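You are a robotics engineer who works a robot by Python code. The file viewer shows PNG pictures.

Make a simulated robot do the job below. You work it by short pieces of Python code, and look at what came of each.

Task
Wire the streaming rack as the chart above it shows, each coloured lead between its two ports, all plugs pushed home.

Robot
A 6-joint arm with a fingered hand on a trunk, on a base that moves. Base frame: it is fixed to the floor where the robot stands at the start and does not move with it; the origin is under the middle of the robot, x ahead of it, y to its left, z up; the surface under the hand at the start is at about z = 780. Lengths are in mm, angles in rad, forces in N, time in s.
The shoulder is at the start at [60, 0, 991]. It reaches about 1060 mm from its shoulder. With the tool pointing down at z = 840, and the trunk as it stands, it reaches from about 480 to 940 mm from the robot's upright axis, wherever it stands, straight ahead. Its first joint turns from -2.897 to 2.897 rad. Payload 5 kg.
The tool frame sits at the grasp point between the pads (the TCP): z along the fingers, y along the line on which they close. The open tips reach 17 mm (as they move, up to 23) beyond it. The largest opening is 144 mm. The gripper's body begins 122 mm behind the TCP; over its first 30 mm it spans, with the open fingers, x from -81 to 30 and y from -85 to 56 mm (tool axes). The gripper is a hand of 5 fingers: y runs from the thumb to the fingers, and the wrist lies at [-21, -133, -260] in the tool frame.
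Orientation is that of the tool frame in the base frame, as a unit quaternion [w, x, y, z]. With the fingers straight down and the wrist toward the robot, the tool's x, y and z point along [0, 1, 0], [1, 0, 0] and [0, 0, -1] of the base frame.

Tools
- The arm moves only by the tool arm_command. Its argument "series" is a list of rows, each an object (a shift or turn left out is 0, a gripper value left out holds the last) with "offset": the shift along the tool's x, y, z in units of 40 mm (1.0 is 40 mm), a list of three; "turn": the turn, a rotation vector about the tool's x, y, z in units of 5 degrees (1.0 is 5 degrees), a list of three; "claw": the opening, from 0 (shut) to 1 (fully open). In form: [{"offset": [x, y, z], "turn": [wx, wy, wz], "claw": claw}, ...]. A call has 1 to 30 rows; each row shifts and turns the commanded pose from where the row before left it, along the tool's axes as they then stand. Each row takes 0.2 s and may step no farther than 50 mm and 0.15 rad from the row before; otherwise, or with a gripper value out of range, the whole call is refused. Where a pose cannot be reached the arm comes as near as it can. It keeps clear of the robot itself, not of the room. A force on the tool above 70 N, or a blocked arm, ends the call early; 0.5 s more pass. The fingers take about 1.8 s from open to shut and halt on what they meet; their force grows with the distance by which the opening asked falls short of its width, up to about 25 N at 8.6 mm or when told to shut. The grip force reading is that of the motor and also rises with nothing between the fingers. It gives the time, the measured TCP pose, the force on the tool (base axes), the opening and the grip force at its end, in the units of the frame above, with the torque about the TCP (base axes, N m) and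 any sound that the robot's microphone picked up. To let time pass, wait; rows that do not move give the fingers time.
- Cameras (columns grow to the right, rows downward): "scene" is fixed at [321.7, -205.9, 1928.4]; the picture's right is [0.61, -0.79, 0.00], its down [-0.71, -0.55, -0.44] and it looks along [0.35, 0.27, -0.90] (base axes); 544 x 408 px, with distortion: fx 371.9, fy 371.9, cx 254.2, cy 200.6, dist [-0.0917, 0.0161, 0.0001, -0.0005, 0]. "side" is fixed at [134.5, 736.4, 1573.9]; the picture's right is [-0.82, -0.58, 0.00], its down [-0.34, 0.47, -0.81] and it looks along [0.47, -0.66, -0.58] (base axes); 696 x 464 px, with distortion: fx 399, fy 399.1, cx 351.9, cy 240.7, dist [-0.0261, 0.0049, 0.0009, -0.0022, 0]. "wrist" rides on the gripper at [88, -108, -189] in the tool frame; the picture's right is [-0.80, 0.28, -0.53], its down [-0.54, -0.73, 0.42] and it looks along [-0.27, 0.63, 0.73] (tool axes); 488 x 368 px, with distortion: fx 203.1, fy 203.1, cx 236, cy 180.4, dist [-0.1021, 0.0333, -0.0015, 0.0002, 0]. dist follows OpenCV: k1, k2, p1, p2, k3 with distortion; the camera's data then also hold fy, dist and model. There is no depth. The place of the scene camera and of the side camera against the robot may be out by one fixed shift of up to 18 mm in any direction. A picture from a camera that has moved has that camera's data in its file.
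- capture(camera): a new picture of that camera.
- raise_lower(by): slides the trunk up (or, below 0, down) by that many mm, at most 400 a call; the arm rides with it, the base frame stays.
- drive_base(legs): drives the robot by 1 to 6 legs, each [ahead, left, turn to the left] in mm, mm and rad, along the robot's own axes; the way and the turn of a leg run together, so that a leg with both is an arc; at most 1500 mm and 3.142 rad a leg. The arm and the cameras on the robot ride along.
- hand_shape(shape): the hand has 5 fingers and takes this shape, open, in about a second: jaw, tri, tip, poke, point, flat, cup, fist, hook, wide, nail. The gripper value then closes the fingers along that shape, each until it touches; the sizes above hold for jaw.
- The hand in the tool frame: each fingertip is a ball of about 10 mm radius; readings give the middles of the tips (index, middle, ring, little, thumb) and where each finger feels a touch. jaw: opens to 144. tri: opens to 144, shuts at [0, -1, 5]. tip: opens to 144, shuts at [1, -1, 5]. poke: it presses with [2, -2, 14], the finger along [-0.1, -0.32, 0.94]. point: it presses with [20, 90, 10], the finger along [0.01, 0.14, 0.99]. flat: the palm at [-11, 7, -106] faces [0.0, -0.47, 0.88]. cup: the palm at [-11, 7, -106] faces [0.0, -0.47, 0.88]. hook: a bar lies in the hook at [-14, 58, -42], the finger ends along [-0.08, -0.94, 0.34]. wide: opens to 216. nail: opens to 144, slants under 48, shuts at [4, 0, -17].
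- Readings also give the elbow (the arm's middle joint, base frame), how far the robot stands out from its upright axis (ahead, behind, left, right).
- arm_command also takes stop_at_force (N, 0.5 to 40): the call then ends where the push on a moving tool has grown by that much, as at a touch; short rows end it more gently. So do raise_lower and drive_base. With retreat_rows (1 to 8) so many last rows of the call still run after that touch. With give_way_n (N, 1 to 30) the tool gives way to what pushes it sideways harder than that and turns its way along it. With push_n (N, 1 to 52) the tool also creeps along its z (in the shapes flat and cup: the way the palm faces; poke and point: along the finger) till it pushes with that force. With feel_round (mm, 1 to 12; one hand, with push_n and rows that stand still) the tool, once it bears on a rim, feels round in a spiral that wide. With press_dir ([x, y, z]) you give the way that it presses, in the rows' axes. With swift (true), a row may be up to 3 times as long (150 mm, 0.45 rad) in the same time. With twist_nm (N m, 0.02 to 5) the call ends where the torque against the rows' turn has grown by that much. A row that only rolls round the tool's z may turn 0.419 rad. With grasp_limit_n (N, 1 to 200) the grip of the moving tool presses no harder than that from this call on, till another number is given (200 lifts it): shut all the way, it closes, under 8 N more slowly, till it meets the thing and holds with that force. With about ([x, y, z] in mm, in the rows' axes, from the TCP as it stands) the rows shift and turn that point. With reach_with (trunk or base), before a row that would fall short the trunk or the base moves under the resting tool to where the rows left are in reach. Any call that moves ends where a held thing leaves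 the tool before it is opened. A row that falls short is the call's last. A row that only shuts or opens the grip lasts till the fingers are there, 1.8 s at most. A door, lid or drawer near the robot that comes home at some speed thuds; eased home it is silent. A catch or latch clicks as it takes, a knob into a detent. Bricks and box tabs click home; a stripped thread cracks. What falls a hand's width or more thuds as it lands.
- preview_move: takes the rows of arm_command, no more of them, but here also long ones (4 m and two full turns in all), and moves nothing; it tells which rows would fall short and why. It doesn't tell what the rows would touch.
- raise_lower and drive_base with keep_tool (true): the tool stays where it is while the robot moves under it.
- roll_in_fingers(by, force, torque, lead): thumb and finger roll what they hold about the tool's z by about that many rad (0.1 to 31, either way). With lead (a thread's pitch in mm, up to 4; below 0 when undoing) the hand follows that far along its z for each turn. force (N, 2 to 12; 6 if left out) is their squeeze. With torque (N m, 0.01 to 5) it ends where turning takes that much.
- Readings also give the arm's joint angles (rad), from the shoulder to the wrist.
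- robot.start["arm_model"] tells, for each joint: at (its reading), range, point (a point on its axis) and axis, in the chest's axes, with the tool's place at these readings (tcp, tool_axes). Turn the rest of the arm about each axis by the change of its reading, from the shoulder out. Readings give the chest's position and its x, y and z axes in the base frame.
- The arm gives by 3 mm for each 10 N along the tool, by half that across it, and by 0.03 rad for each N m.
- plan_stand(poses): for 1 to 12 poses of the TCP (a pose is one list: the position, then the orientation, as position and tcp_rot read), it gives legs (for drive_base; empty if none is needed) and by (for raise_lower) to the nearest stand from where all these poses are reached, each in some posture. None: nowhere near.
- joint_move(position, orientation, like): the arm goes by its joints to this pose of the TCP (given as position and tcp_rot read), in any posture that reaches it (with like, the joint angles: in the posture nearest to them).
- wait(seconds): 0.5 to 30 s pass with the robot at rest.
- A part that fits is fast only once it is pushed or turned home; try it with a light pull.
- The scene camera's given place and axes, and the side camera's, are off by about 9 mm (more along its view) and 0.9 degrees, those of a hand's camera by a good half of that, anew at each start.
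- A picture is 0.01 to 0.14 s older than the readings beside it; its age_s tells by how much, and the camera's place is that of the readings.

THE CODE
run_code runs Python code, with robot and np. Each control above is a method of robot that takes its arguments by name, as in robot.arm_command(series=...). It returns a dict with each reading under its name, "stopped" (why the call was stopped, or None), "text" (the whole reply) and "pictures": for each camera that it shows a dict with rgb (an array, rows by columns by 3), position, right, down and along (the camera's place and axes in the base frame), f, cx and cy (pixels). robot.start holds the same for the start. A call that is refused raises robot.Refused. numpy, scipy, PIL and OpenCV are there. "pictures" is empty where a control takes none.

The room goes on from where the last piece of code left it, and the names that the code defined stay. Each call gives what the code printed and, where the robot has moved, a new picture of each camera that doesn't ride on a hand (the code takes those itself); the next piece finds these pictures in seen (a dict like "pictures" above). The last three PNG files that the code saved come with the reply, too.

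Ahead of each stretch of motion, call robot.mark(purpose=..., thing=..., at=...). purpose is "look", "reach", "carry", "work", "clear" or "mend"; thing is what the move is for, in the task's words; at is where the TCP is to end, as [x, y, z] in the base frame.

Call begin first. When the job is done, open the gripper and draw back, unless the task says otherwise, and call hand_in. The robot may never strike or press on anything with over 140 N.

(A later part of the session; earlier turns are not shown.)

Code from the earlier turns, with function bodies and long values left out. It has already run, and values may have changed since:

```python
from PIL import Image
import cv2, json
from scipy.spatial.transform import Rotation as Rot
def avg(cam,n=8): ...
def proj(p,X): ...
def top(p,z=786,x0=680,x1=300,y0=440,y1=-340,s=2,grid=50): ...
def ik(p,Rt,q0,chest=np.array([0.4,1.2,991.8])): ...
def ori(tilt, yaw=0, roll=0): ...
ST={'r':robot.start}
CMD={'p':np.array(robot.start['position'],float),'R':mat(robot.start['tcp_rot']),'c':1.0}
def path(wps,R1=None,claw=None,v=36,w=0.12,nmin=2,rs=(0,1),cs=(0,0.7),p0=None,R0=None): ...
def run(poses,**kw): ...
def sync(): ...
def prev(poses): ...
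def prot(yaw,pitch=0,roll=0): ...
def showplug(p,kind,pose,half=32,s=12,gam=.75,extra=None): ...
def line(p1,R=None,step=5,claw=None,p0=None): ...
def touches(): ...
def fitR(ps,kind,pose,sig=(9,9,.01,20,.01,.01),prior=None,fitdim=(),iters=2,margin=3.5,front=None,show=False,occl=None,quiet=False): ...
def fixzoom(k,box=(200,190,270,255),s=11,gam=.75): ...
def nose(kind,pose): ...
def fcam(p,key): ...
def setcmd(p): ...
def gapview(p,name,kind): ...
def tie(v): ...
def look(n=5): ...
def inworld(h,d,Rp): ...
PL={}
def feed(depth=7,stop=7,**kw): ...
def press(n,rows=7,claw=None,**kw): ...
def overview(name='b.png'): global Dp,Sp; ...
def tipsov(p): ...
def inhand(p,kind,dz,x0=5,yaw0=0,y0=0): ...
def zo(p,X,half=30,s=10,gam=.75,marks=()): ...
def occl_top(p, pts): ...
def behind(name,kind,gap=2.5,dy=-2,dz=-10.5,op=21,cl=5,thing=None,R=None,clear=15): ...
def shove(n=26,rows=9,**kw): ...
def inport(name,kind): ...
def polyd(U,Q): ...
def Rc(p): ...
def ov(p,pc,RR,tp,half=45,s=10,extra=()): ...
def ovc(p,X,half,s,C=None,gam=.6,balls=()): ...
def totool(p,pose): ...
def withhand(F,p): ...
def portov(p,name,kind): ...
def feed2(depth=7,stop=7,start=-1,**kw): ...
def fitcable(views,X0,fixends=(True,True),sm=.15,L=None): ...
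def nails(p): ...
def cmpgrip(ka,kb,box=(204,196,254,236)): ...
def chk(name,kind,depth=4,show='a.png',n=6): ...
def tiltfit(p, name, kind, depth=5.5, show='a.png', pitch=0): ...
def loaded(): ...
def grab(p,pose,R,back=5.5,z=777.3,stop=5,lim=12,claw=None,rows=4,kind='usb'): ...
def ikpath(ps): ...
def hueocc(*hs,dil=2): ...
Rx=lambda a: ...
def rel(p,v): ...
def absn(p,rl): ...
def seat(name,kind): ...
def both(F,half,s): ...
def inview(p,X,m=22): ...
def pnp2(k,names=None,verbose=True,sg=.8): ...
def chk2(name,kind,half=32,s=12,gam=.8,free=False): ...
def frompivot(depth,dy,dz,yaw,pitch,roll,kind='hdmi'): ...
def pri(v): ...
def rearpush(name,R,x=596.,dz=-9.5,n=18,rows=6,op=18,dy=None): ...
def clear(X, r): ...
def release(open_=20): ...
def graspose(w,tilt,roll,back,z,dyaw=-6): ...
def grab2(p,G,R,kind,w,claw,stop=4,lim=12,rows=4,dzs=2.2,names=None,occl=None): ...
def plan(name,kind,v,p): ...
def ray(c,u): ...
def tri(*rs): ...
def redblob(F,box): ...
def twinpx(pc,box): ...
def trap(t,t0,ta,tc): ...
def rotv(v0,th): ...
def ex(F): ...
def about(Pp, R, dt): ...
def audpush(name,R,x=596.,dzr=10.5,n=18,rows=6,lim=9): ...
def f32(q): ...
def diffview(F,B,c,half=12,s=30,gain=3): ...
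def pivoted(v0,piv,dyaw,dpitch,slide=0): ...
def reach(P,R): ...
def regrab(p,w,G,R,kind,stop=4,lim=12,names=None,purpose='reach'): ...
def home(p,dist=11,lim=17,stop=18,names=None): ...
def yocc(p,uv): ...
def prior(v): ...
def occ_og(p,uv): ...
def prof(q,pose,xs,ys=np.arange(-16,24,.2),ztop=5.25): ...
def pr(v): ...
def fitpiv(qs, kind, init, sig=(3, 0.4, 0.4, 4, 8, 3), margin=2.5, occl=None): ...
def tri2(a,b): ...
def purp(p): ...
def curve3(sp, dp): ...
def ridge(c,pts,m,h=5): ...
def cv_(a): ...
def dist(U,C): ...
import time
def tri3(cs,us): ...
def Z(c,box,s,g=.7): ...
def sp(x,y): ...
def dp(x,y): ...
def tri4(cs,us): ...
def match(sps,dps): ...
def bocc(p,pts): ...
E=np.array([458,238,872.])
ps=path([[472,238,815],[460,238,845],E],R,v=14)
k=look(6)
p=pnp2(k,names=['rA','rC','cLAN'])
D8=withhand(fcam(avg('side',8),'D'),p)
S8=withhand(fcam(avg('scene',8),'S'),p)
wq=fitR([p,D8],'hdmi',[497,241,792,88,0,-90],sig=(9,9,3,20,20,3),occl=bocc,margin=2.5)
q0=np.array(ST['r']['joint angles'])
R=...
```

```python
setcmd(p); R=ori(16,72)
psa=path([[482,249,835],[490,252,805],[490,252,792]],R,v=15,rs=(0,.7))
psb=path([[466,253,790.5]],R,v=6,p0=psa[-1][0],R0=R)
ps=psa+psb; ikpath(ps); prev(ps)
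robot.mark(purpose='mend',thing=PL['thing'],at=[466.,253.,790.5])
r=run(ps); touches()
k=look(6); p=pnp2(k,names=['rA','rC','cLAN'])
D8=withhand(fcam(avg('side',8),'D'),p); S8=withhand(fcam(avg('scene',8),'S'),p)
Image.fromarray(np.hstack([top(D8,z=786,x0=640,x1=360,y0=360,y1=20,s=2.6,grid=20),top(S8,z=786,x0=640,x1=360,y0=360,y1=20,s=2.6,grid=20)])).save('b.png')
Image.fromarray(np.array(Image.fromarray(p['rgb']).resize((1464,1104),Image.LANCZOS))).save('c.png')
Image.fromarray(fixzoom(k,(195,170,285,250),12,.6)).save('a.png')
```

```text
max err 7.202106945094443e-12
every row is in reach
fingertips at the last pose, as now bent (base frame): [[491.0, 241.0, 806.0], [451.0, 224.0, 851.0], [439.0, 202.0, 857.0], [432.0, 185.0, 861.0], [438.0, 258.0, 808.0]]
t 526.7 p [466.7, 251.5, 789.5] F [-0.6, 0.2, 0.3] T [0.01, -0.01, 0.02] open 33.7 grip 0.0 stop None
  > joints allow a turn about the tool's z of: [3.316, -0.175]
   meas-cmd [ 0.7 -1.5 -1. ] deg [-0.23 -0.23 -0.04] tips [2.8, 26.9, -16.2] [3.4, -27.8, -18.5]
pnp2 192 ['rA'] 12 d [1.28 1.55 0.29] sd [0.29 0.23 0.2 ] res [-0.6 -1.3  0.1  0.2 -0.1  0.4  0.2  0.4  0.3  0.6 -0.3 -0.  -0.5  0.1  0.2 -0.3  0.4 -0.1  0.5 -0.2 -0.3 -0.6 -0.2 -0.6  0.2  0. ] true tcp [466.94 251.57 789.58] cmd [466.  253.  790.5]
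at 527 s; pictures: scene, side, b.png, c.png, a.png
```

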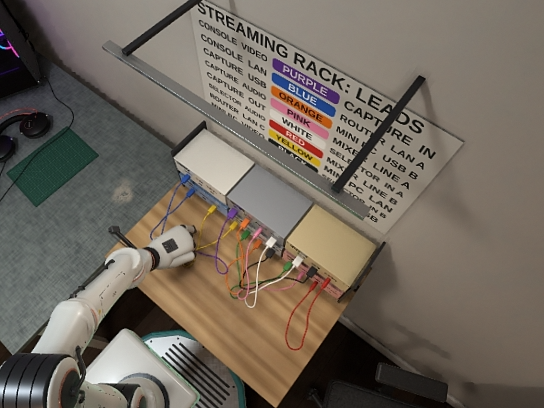

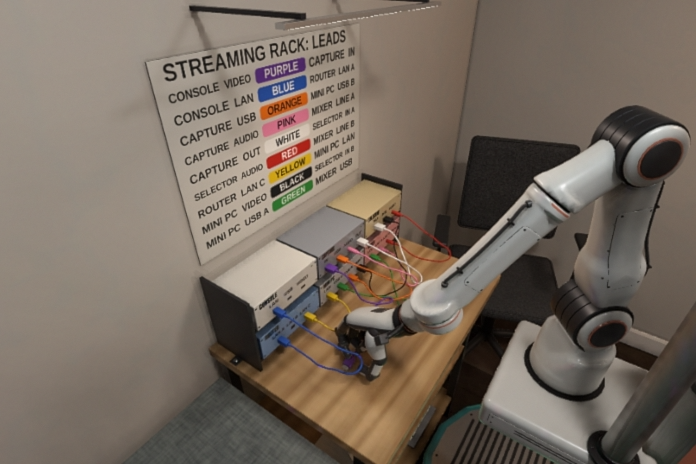

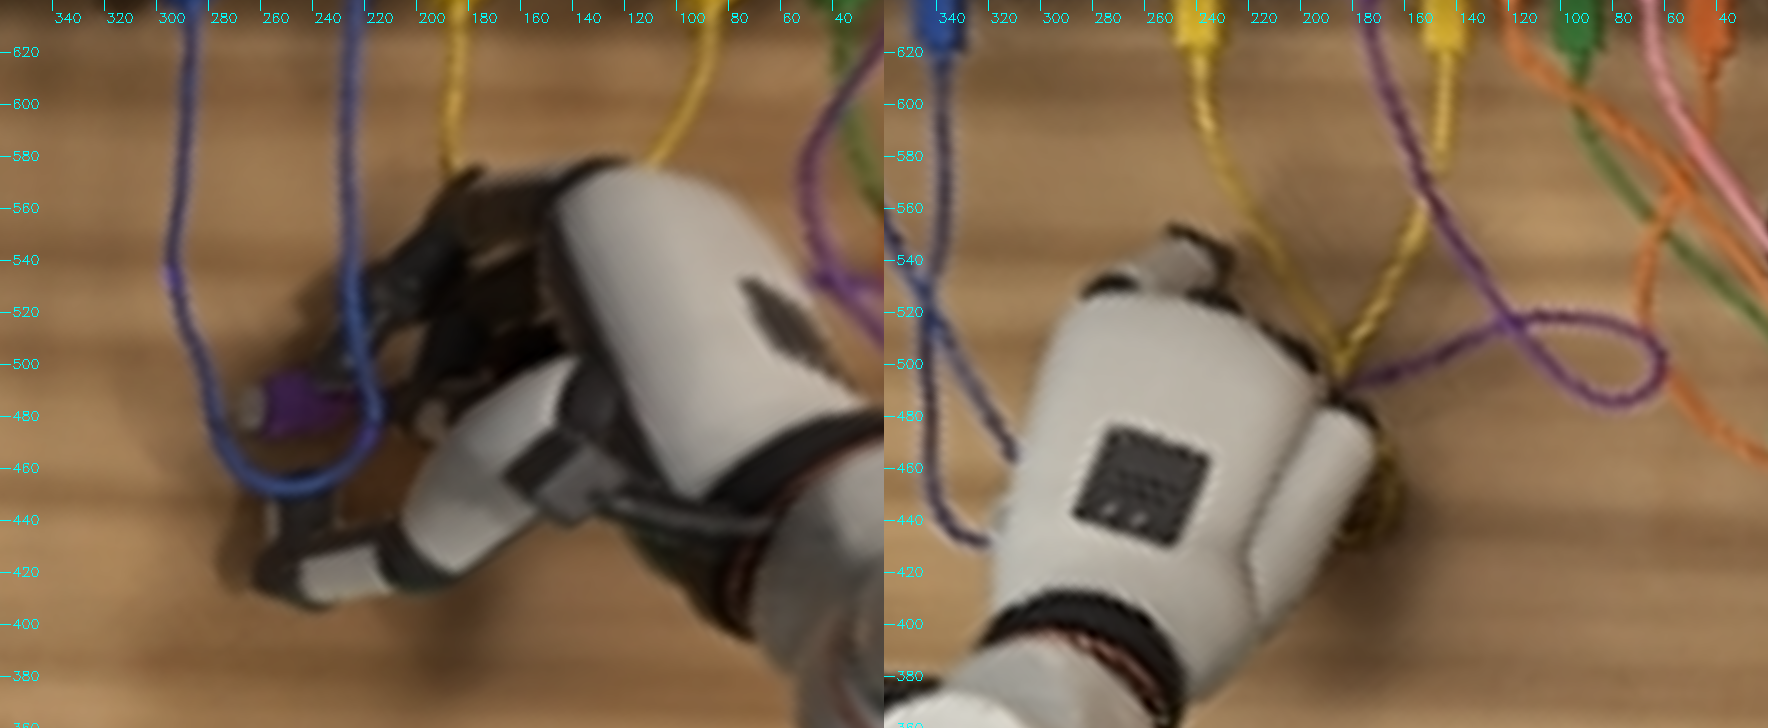

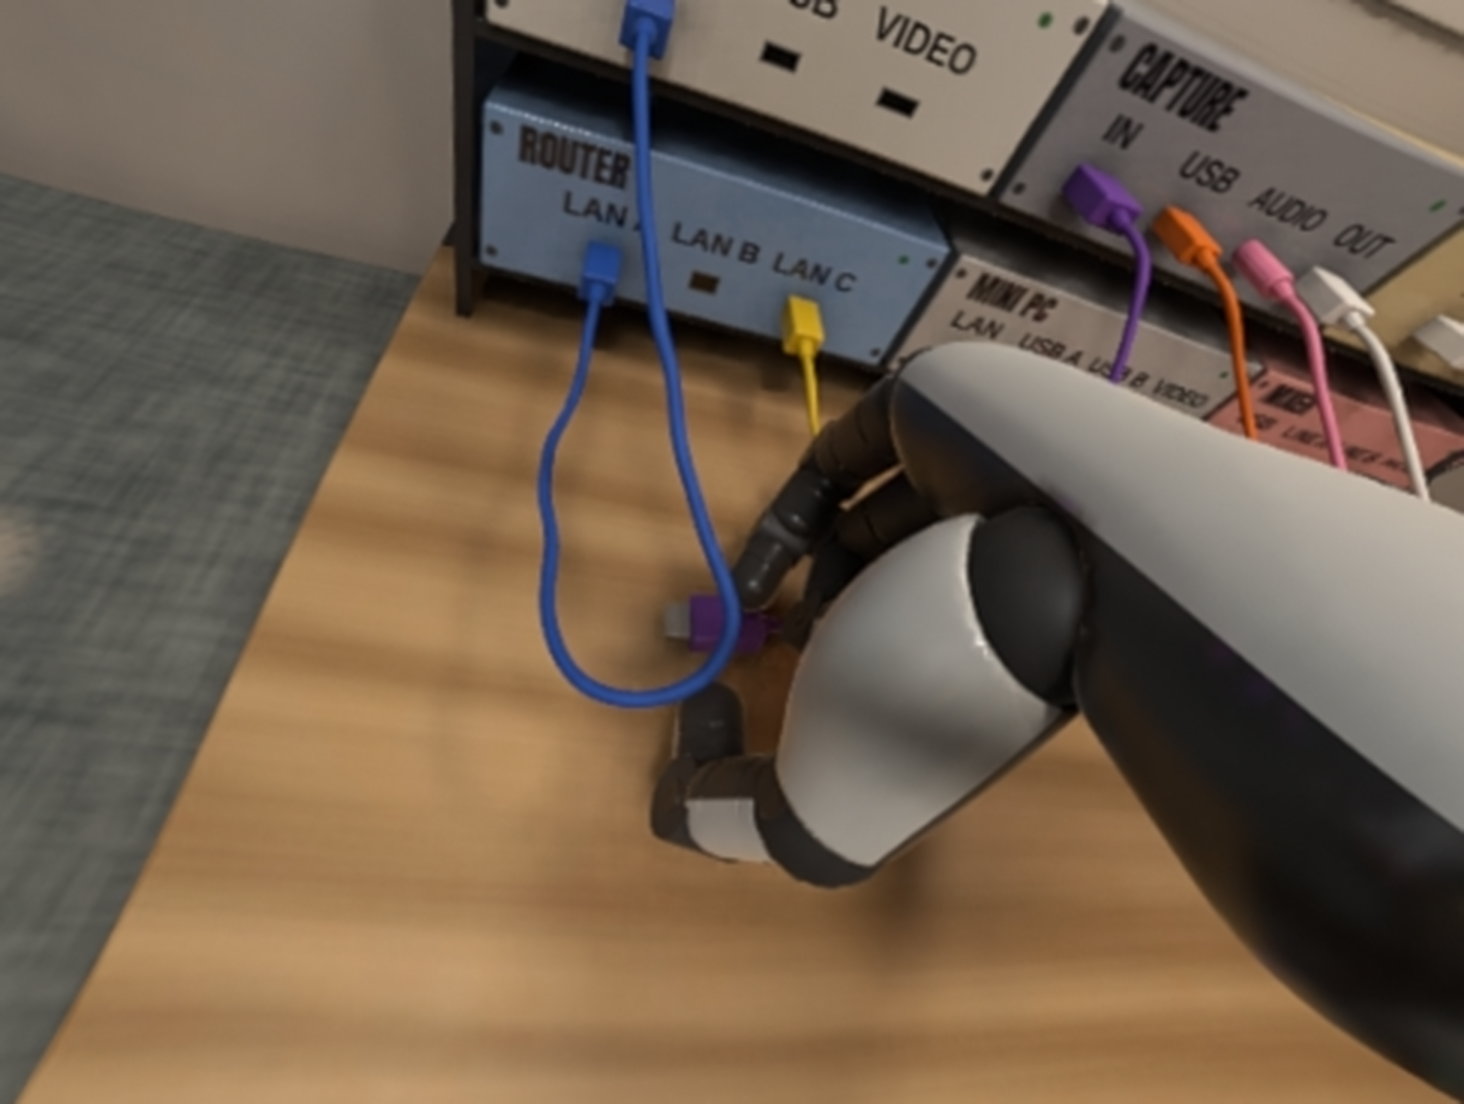

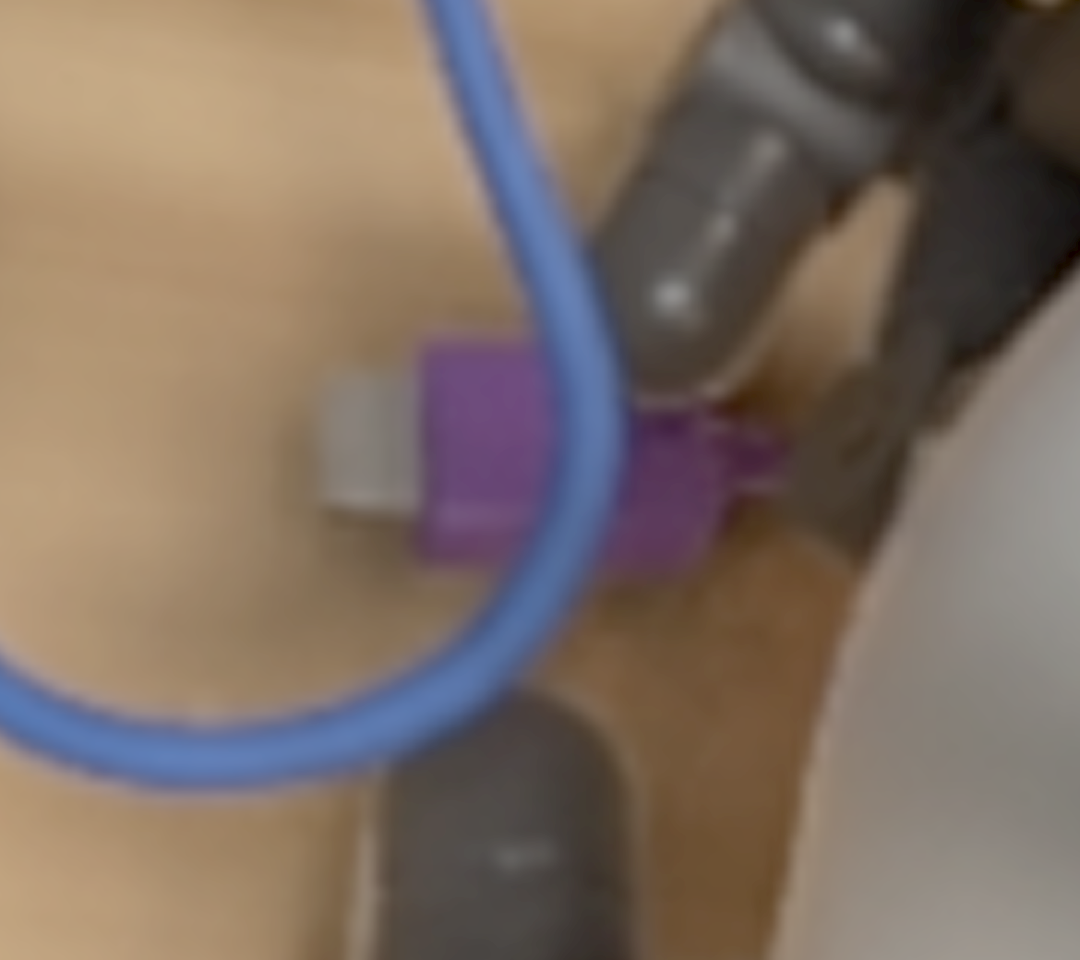

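```python
wp=fitR([p,D8],'hdmi',[483,245,788,86,-5,0],sig=(9,9,3,20,10,20),occl=bocc,margin=2.5)
w1=fitR([p],'hdmi',[483,245,788,86,-5,0],sig=(9,9,.5,20,5,10),occl=bocc,margin=2.5)
Image.fromarray(np.vstack([showplug(p,'hdmi',wp,half=24,s=14),showplug(D8,'hdmi',wp,half=24,s=14)])).save('a.png')
print([ (p['tcp']+p['R']@t).round(1) for t in p['tips'][[0,4]]],nails(p))
```

```text
hdmi pose [483.08 246.27 789.29  92.68  -9.08  -5.32] sd [0.14 0.09 0.27 0.28 0.53 0.58] rms 1.23 {}
hdmi pose [483.8  245.84 787.92  92.33  -9.7   -4.93] sd [0.14 0.08 0.26 0.29 0.55 0.65] rms 1.02 {}
[array([491.9, 241.6, 806.1]), array([439.8, 258.5, 808.1])] [array([486.04, 246.12, 797.4 ]), array([448.35, 258.62, 798.56])]
at 527 s; pictures: a.png
```

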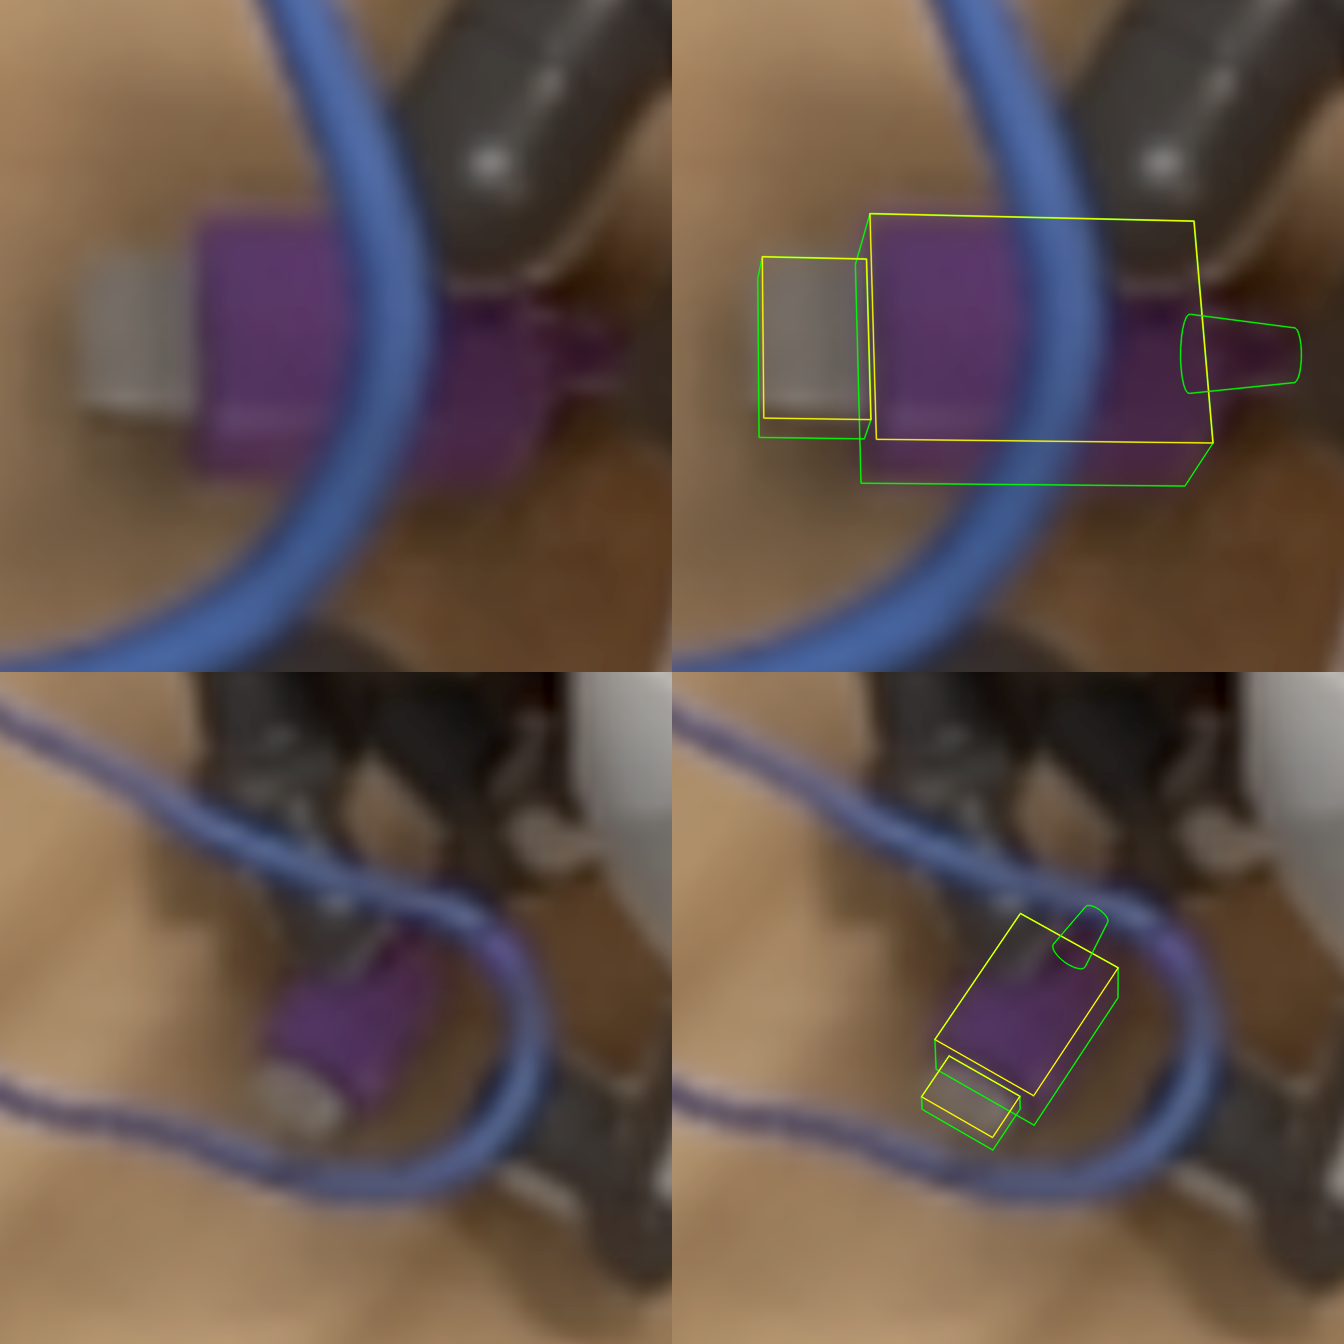

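```python
w=np.array([483.3,246.1,789.2,92.5,-9,0]); G,R=graspose(w,16,0,7.5,778.3,dyaw=-8); print(G)
setcmd(p); ps=path([[472,251,791.5],[482,245,791],G+[0,0,9]],R,v=7,w=.08); ikpath(ps+[(G,R,None)]); prev(ps+[(G,R,None)]); print(ik(G,R,np.array(ST['r']['joint angles'])))
robot.mark(purpose='reach',thing=PL['thing'],at=[float(x) for x in G])
r=run(ps); touches()
k=look(6); p=pnp2(k,names=['rA','rC'])
D8=withhand(fcam(avg('side',8),'D'),p)
wp=fitR([p,D8],'hdmi',w,sig=(9,9,3,20,10,20),occl=bocc,margin=2.5)
Image.fromarray(np.vstack([showplug(p,'hdmi',wp,half=24,s=14),showplug(D8,'hdmi',wp,half=24,s=14)])).save('a.png')
Image.fromarray(np.array(Image.fromarray(p['rgb']).resize((1464,1104),Image.LANCZOS))).save('c.png')
```

```text
[484.09 238.63 778.3 ]
max err 3.84399216289156e-12
every row is in reach
fingertips at the last pose, as now bent (base frame): [[510.0, 234.0, 795.0], [475.0, 209.0, 840.0], [468.0, 184.0, 845.0], [465.0, 166.0, 849.0], [455.0, 239.0, 797.0]]
(array([-0.51,  0.07,  0.  ,  2.48, -2.12,  0.22,  2.67]), np.float64(2.4237658536682714e-13))
t 528.2 p [482.6, 238.3, 787.7] F [0.2, -0.2, 0.2] T [0.01, 0.0, -0.01] open 33.7 grip 0.0 stop None
  > joints allow a turn about the tool's z of: [0.0, 0.0]
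   meas-cmd [-1.49 -0.33  0.4 ] deg [-0.13  0.02  0.18] tips [2.8, 26.9, -16.2] [3.4, -27.8, -18.5]
pnp2 193 [] 10 d [1.19 1.87 0.74] sd [0.31 0.22 0.18] res [ 0.1  0.2  0.1  0.3  0.6  0.2  0.3  0.1 -0.3 -0.2 -0.9 -0.2  0.4 -0.1 -0.  -0.3 -0.5 -0.3 -0.1 -0.4] true tcp [483.58 238.94 787.84] cmd [484.09 238.63 787.3 ]
hdmi pose [483.61 245.95 788.86  94.09  -6.2   -7.05] sd [0.12 0.06 0.22 0.24 0.47 0.57] rms 0.89 {}
at 528 s; pictures: scene, side, a.png, c.png
```

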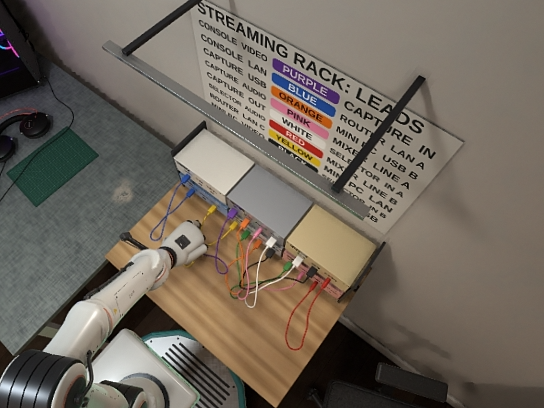

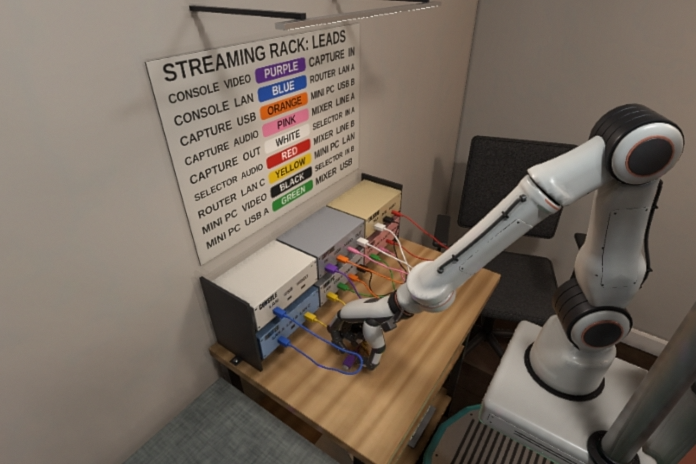

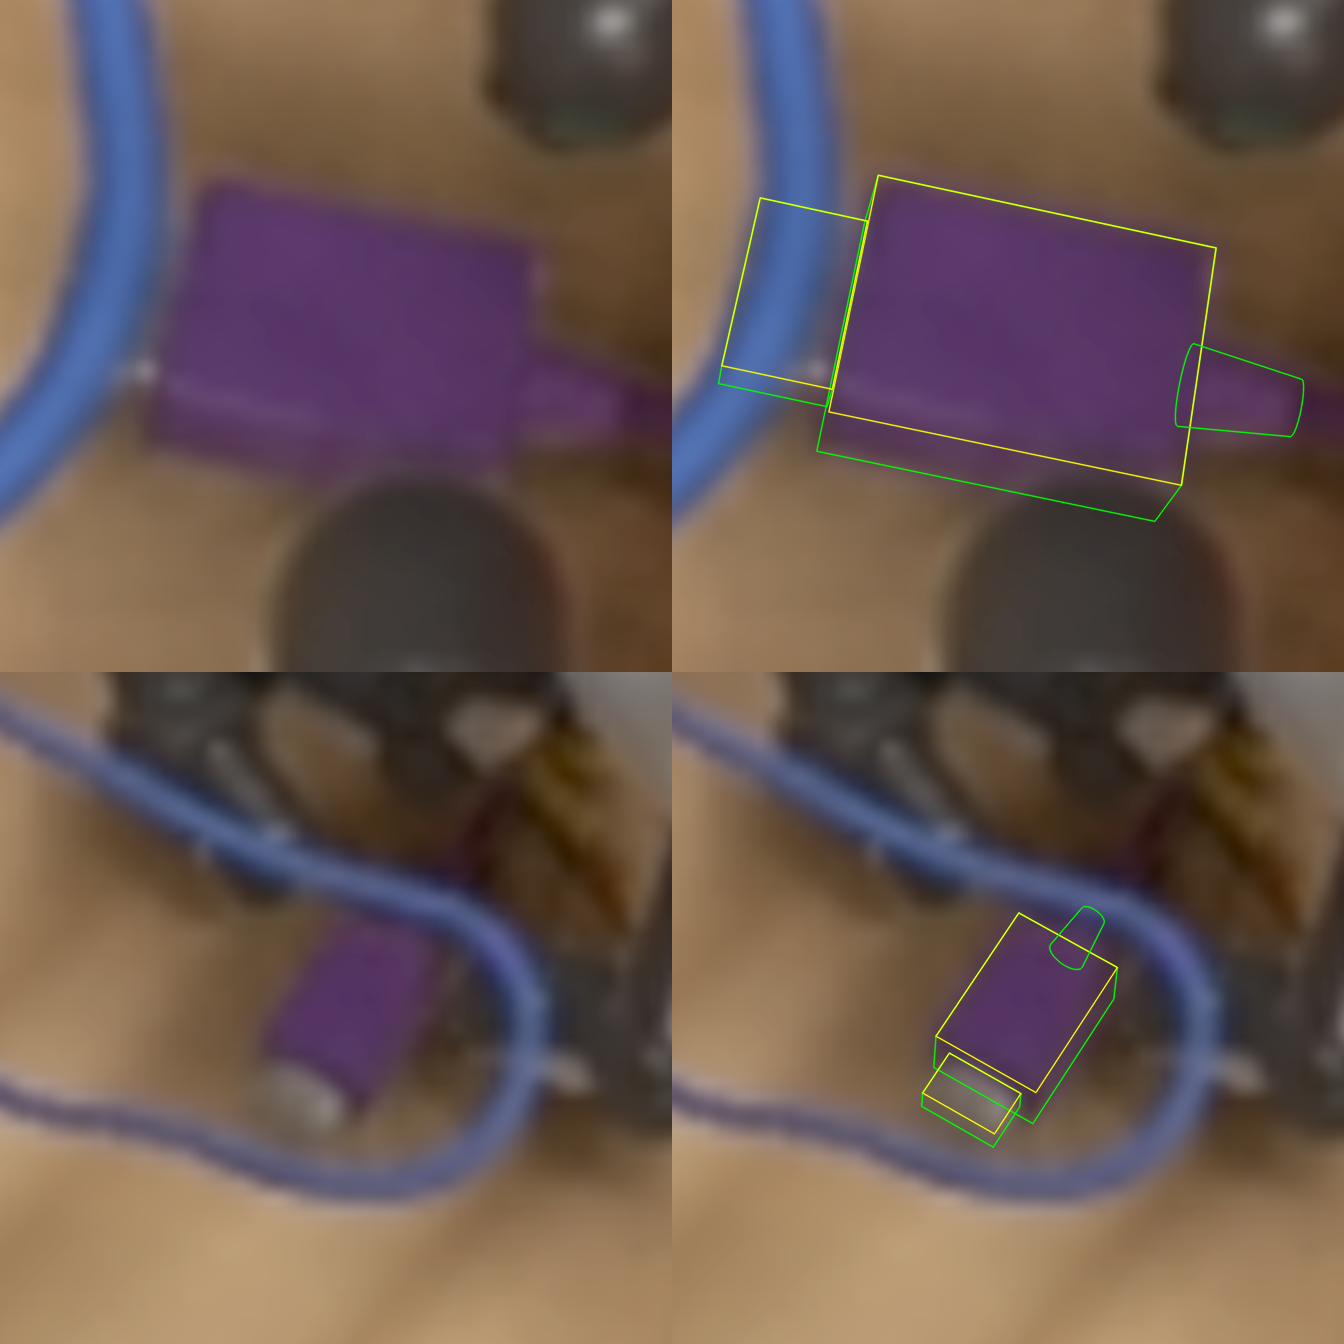

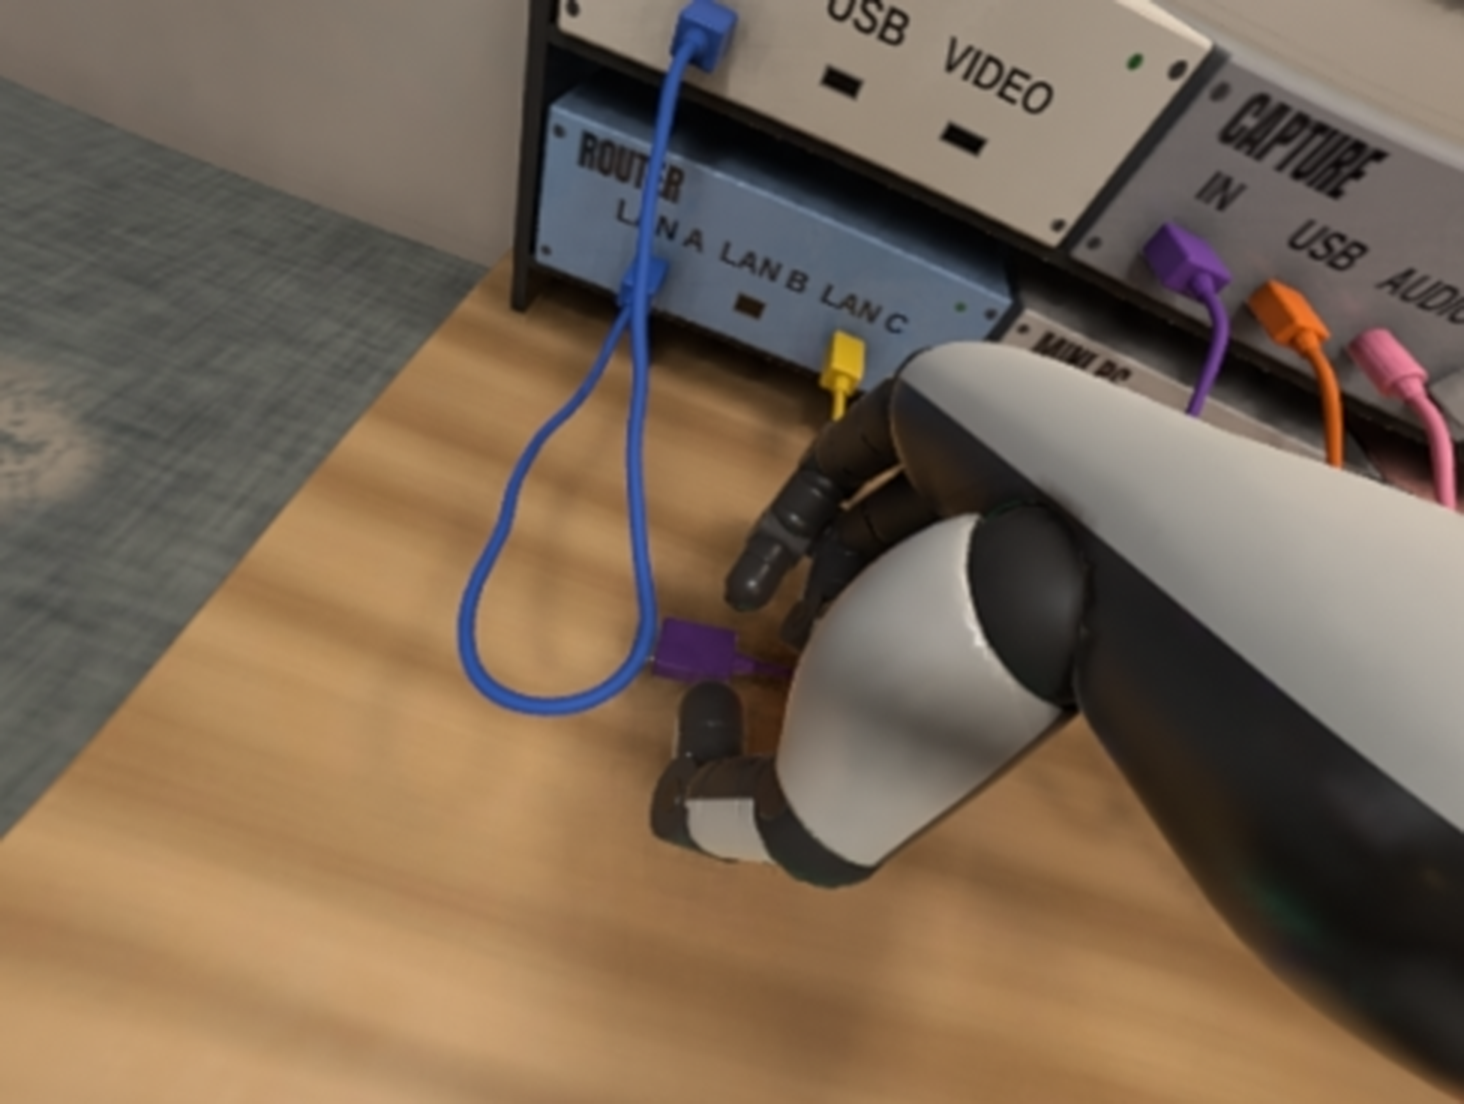

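```python
w=np.array([483.6,246,788.8,93,-7,0]); G,R=graspose(w,16,0,7.3,778.0,dyaw=-8); print(G)
setcmd(p); robot.mark(purpose='reach',thing=PL['thing'],at=[float(x) for x in G])
r=run(line(G,R,step=2.6,claw=29/140),stop_at_force=4); touches()
if r['stopped']: sync()
r=run([(CMD['p'],R,0.)]*4,grasp_limit_n=12); touches()
k=look(6); p=pnp2(k,names=['rA','rC']); kg=k
D8=withhand(fcam(avg('side',8),'D'),p)
v=fitR([p,D8],'hdmi',w,sig=(9,9,3,20,10,20),occl=bocc,margin=2.5)
print('tcp in plug',prot(*v[3:]).T@(p['tcp']-v[:3]),'nails',[prot(*v[3:]).T@(x-v[:3]) for x in nails(p)])
Image.fromarray(np.vstack([showplug(p,'hdmi',v,half=24,s=14),showplug(D8,'hdmi',v,half=24,s=14)])).save('a.png')
```

```text
[484.44 238.73 778.  ]
t 529.5 p [485.0, 237.7, 775.8] F [0.2, -0.4, -1.5] T [0.01, -0.03, -0.01] open 30.7 grip 0.1 stop None
  > joints allow a turn about the tool's z of: [0.0, 0.0]
   meas-cmd [ 0.56 -1.03 -2.2 ] deg [-0.22  0.07 -0.06] tips [2.7, 25.5, -16.0] [2.9, -26.2, -16.5]
t 531.5 p [484.8, 238.0, 776.2] F [-1.0, 0.7, -0.6] T [-0.02, -0.02, 0.01] open 14.5 grip 11.9 stop None
  > mean force: [-0.12, -0.01, -0.02]
  > touch: [[3.1, 8.4, -15.4], -, -, -, [3.8, -11.1, -16.5]]
  > joints allow a turn about the tool's z of: [0.0, 0.0]
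   meas-cmd [ 0.36 -0.73 -1.8 ] deg [-0.22  0.07 -0.06] tips [4.4, 17.5, -15.3] [4.1, -19.8, -17.5]
touch world [[493.1, 236.1, 791.9], None, None, None, [473.7, 238.2, 793.1]]
pnp2 194 [] 10 d [1.65 1.25 1.13] sd [0.29 0.23 0.18] res [ 0.1 -0.1 -0.2  0.3  0.5  0.4  0.3  0.5 -0.6  0.2 -0.4 -0.4  0.4 -0.2 -0.1 -1.1 -0.1 -0.9 -0.1 -0. ] true tcp [484.55 238.44 777.17] cmd [484.44 238.73 778.  ]
hdmi pose [482.46 246.11 789.41  93.93  -6.63  -6.41] sd [0.15 0.06 0.26 0.29 0.51 0.75] rms 0.84 {}
tcp in plug [ -6.32  -0.09 -13.15] nails [array([ -6.29, -11.61,  -7.09]), array([-3.63, 10.23, -3.22])]
at 532 s; pictures: scene, side, a.png
```

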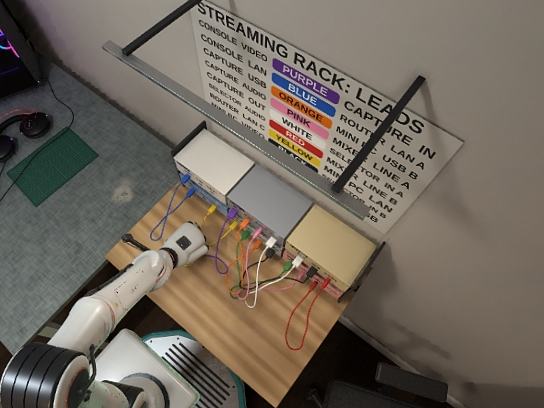

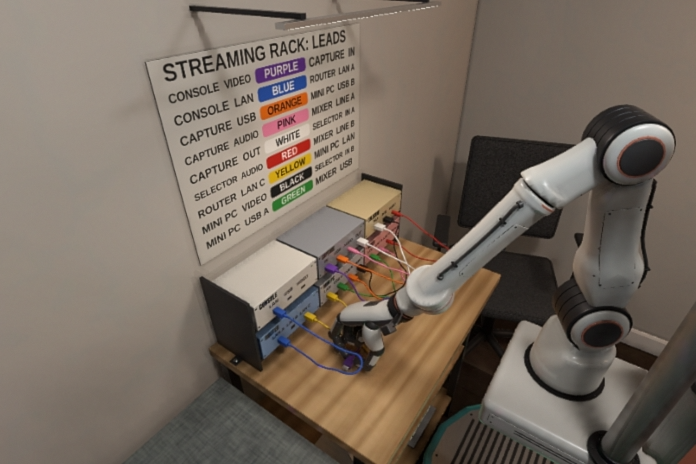

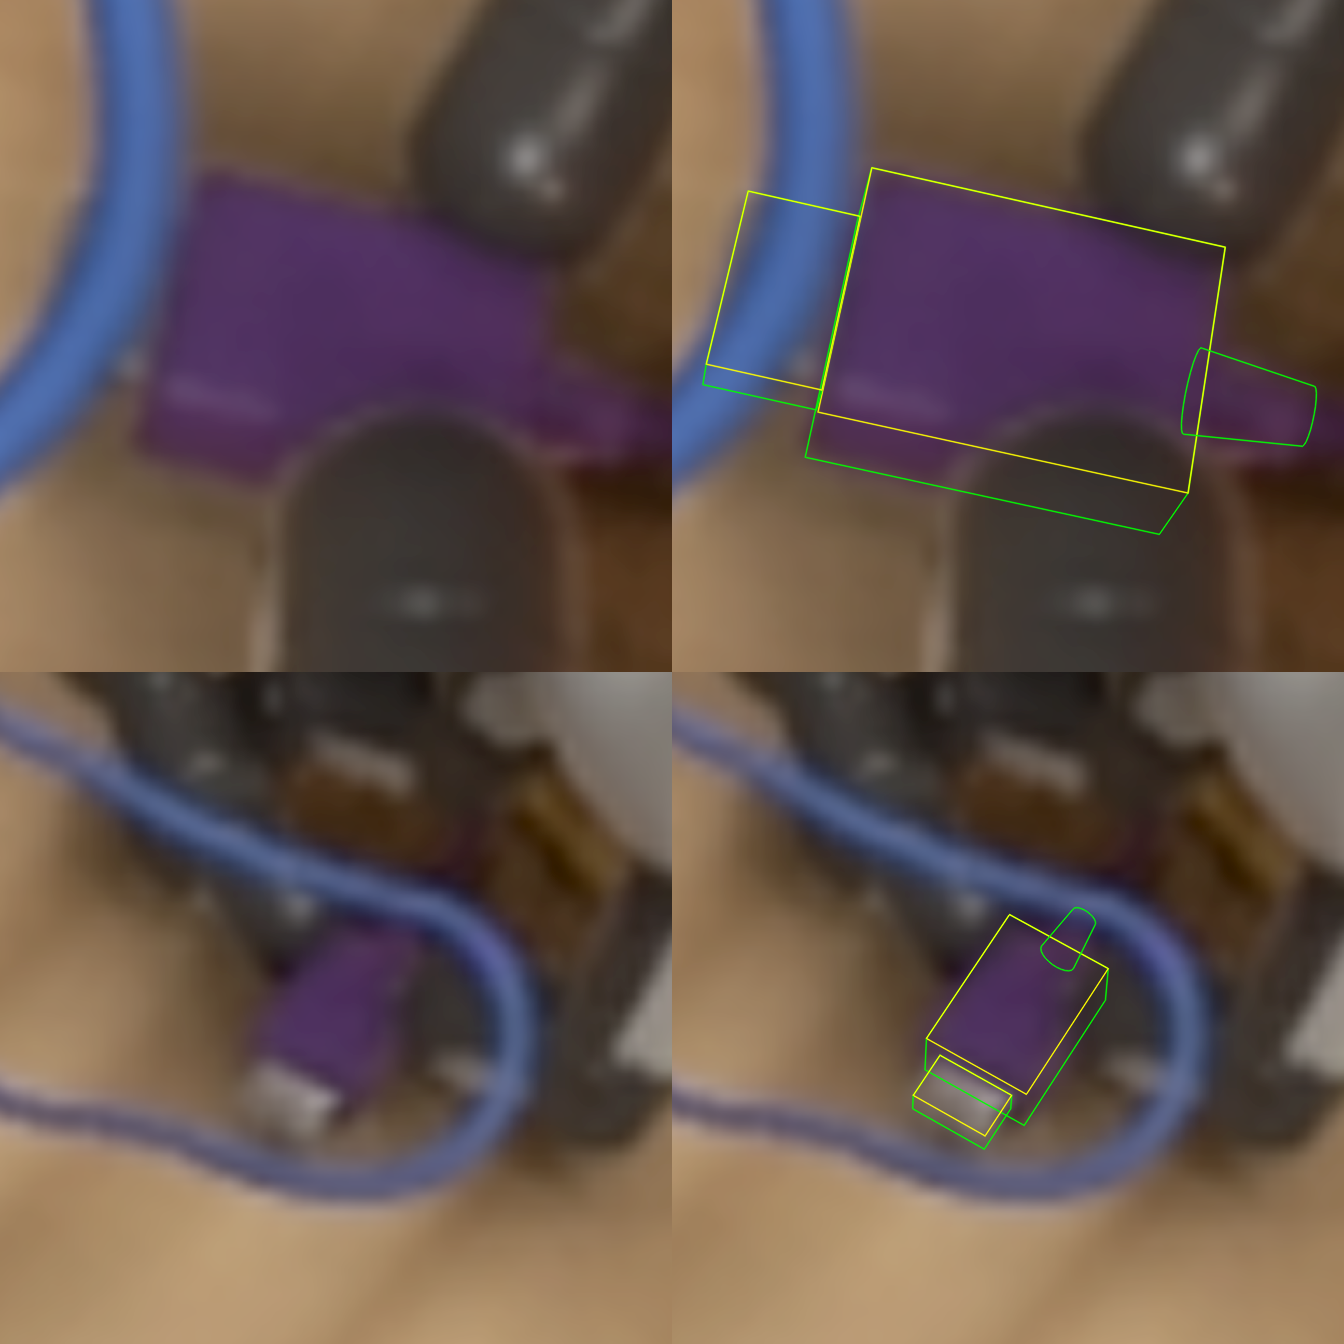

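```python
def ontable(v): return np.repeat(((v[2]+13.6*np.sin(np.radians(v[4]))-5.25*np.cos(np.radians(v[4])))-781.7)/.3,10)
v1=fitR([p],'hdmi',[483,246,788.6,93,-7,0],sig=(9,9,3,20,5,.01),occl=bocc,margin=2.5,prior=ontable)
v2=fitR([p,D8],'hdmi',[483,246,788.6,93,-7,0],sig=(9,9,3,20,5,.01),occl=bocc,margin=2.5,prior=ontable)
v=(v1+v2)/2; v[4]=(v[4]-7)/2; v[2]=781.7+5.25*np.cos(np.radians(v[4]))-13.6*np.sin(np.radians(v[4]))+.2; print(v)
RL=rel(p,v); port,Rw,T0=plan('cVID','hdmi',v,p); print(port,T0,port-T0,Rot.from_matrix(Rw@ori(23,-8).T).as_rotvec(degrees=True))
setcmd(p); P0=CMD['p'].copy()
ps0=[(P0+[0,0,4],CMD['R'],None),(P0+[0,-1,11],CMD['R'],None)]
ps=ps0+path([[484,224,825],[497,205,885],[545,213,920],T0-[15,0,0]],Rw,v=28,w=.12,rs=(.06,.85),p0=ps0[-1][0]); ikpath(ps); print(len(ps)); prev(ps)
print(min(min(clear(a+b@[88,-108,-189],22),clear(a+b@[-21,-133,-260],60)) for a,b,c in ps))
for a,b,c in ps[::2]: print(a.round(0),'IP',(a+b@[10,-55,-42]).round(0),'MCP',(a+b@[5,-62,-95]).round(0),'idx',(a+b@[8,58,-50]).round(0))
Image.fromarray(showplug(p,'hdmi',v,half=24,s=14)).save('a.png')
```

```text
hdmi pose [483.14 245.85 787.98  94.23  -4.64  -0.  ] sd [0.12 0.06 0.21 0.46 0.82 0.01] rms 0.66 {}
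hdmi pose [483.02 245.77 788.46  94.27  -6.45  -0.  ] sd [0.1  0.05 0.17 0.35 0.65 0.01] rms 0.86 {}
[483.08 245.81 788.6   94.25  -6.27  -0.  ]
[635.57 219.67 929.97] [607.2  218.89 917.79] [28.37  0.78 12.18] [ 1.18  0.78 -1.33]
max err 1.2631863787634785e-11
24
every row is in reach
fingertips at the last pose, as now bent (base frame): [[587.0, 200.0, 935.0], [550.0, 227.0, 990.0], [526.0, 235.0, 991.0], [508.0, 238.0, 992.0], [591.0, 237.0, 937.0]]
127.63656317353522
[485. 238. 781.] IP [430. 241. 824.] MCP [421. 223. 874.] idx [542. 228. 831.]
[484. 237. 789.] IP [430. 240. 833.] MCP [421. 221. 882.] idx [542. 226. 840.]
[484. 233. 800.] IP [429. 236. 843.] MCP [421. 217. 893.] idx [542. 222. 850.]
[484. 226. 820.] IP [430. 239. 863.] MCP [418. 222. 912.] idx [537. 203. 871.]
[485. 217. 843.] IP [436. 243. 885.] MCP [419. 229. 934.] idx [531. 182. 894.]
[490. 209. 865.] IP [447. 245. 907.] MCP [427. 235. 956.] idx [525. 163. 916.]
[498. 205. 888.] IP [465. 249. 930.] MCP [442. 244. 978.] idx [521. 152. 938.]
[514. 208. 906.] IP [491. 258. 948.] MCP [467. 257. 996.] idx [523. 150. 956.]
[535. 211. 918.] IP [524. 265. 961.] MCP [ 499.  270. 1009.] idx [529. 152. 967.]
[558. 215. 920.] IP [560. 269. 964.] MCP [ 537.  279. 1011.] idx [539. 158. 968.]
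[580. 217. 919.] IP [582. 272. 963.] MCP [ 559.  282. 1010.] idx [559. 161. 967.]
[591. 219. 918.] IP [593. 273. 962.] MCP [ 570.  283. 1009.] idx [570. 162. 966.]
at 532 s; pictures: scene, side, a.png
```

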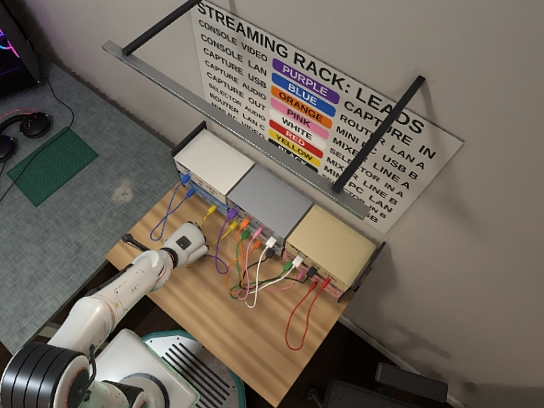

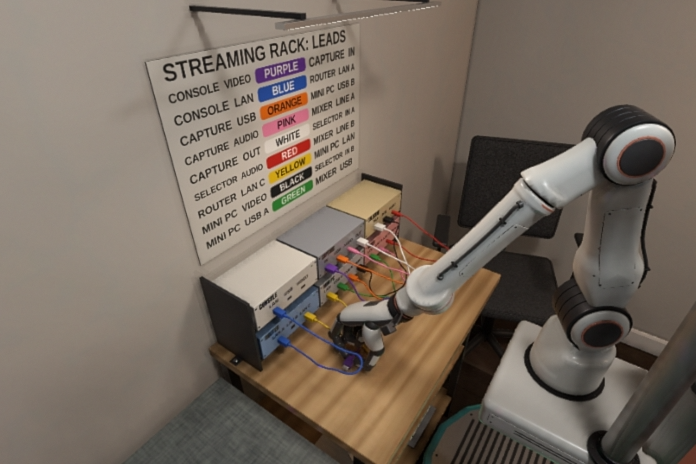

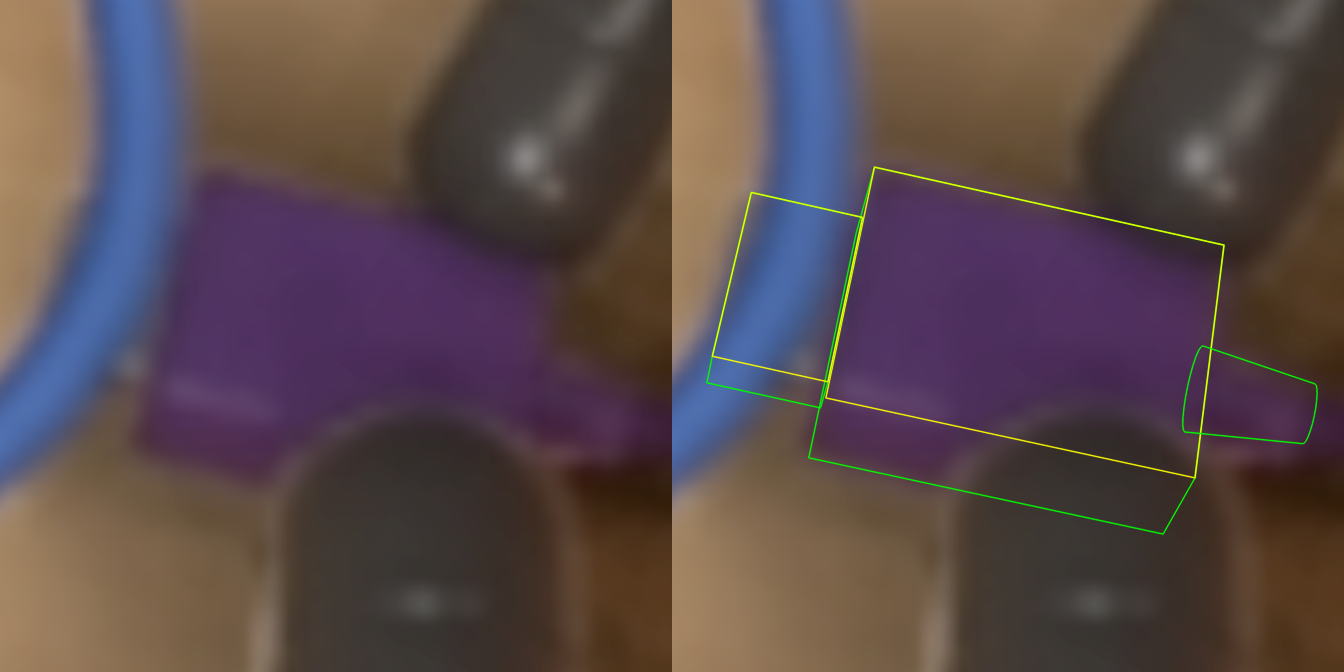

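```python
robot.mark(purpose='carry',thing=PL['thing'],at=[float(x) for x in T0])
r=run(ps); touches()
LM3=['rC','mLAN','kIN','kUSB','mUA','mUB']
k=look(6); p=pnp2(k,names=LM3); cmpgrip(kg,k,box=(196,190,256,236))
v0=absn(p,RL); print(v0,'nose',nose('hdmi',v0)-port)
S8=withhand(fcam(avg('scene',16),'S'),p)
v=fitR([p],'hdmi',v0,sig=(3,3,3,6,6,6)); print('nose',nose('hdmi',v)-port)
v=fitR([p,S8],'hdmi',v0,sig=(3,3,3,6,6,6)); print('nose',nose('hdmi',v)-port)
Image.fromarray(np.vstack([showplug(p,'hdmi',v0,half=36,s=11,extra=portov(p,'cVID','hdmi')),showplug(S8,'hdmi',v0,half=18,s=22,extra=portov(S8,'cVID','hdmi'))])).save('a.png'); overview('b.png')
```

```text
t 537.3 p [590.9, 218.1, 919.5] F [0.2, -1.1, 0.1] T [0.03, 0.0, 0.01] open 14.5 grip 11.6 stop None
  > touch: [[2.9, 9.2, -15.2], -, -, -, [4.5, -11.0, -16.4]]
  > joints allow a turn about the tool's z of: [1.396, -2.094]
   meas-cmd [-1.3  -0.79  1.71] deg [ 0.22  0.13 -0.11] tips [4.4, 16.0, -15.0] [4.1, -19.8, -17.5]
touch world [[586.4, 209.2, 934.5], None, None, None, [590.7, 228.9, 936.6]]
pnp2 195 ['rC', 'mLAN', 'kIN', 'kUSB', 'mUA'] 0 d [ 0.54 -0.33  0.45] sd [0.26 0.46 0.65] res [ 0.4  0.1  0.4  0.2 -0.3  0.5 -3.2 -1.3  0.6 -0.5] true tcp [591.98 217.58 918.87] cmd [592.2  218.89 917.79]
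[598.19 218.37 931.04  -0.44  -0.17   0.33] nose [-15.18  -1.47   1.01]
hdmi pose [598.56 218.35 931.16   0.03   6.93   1.12] sd [0.05 0.14 0.27 0.25 0.47 0.4 ] rms 0.90 {}
nose [-14.97  -1.31   3.87]
hdmi pose [598.42 216.88 928.45   0.65   8.27  -0.39] sd [0.05 0.08 0.16 0.21 0.42 0.42] rms 1.05 {}
nose [-15.18  -2.54   1.67]
at 537 s; pictures: scene, side, c.png, a.png, b.png
```

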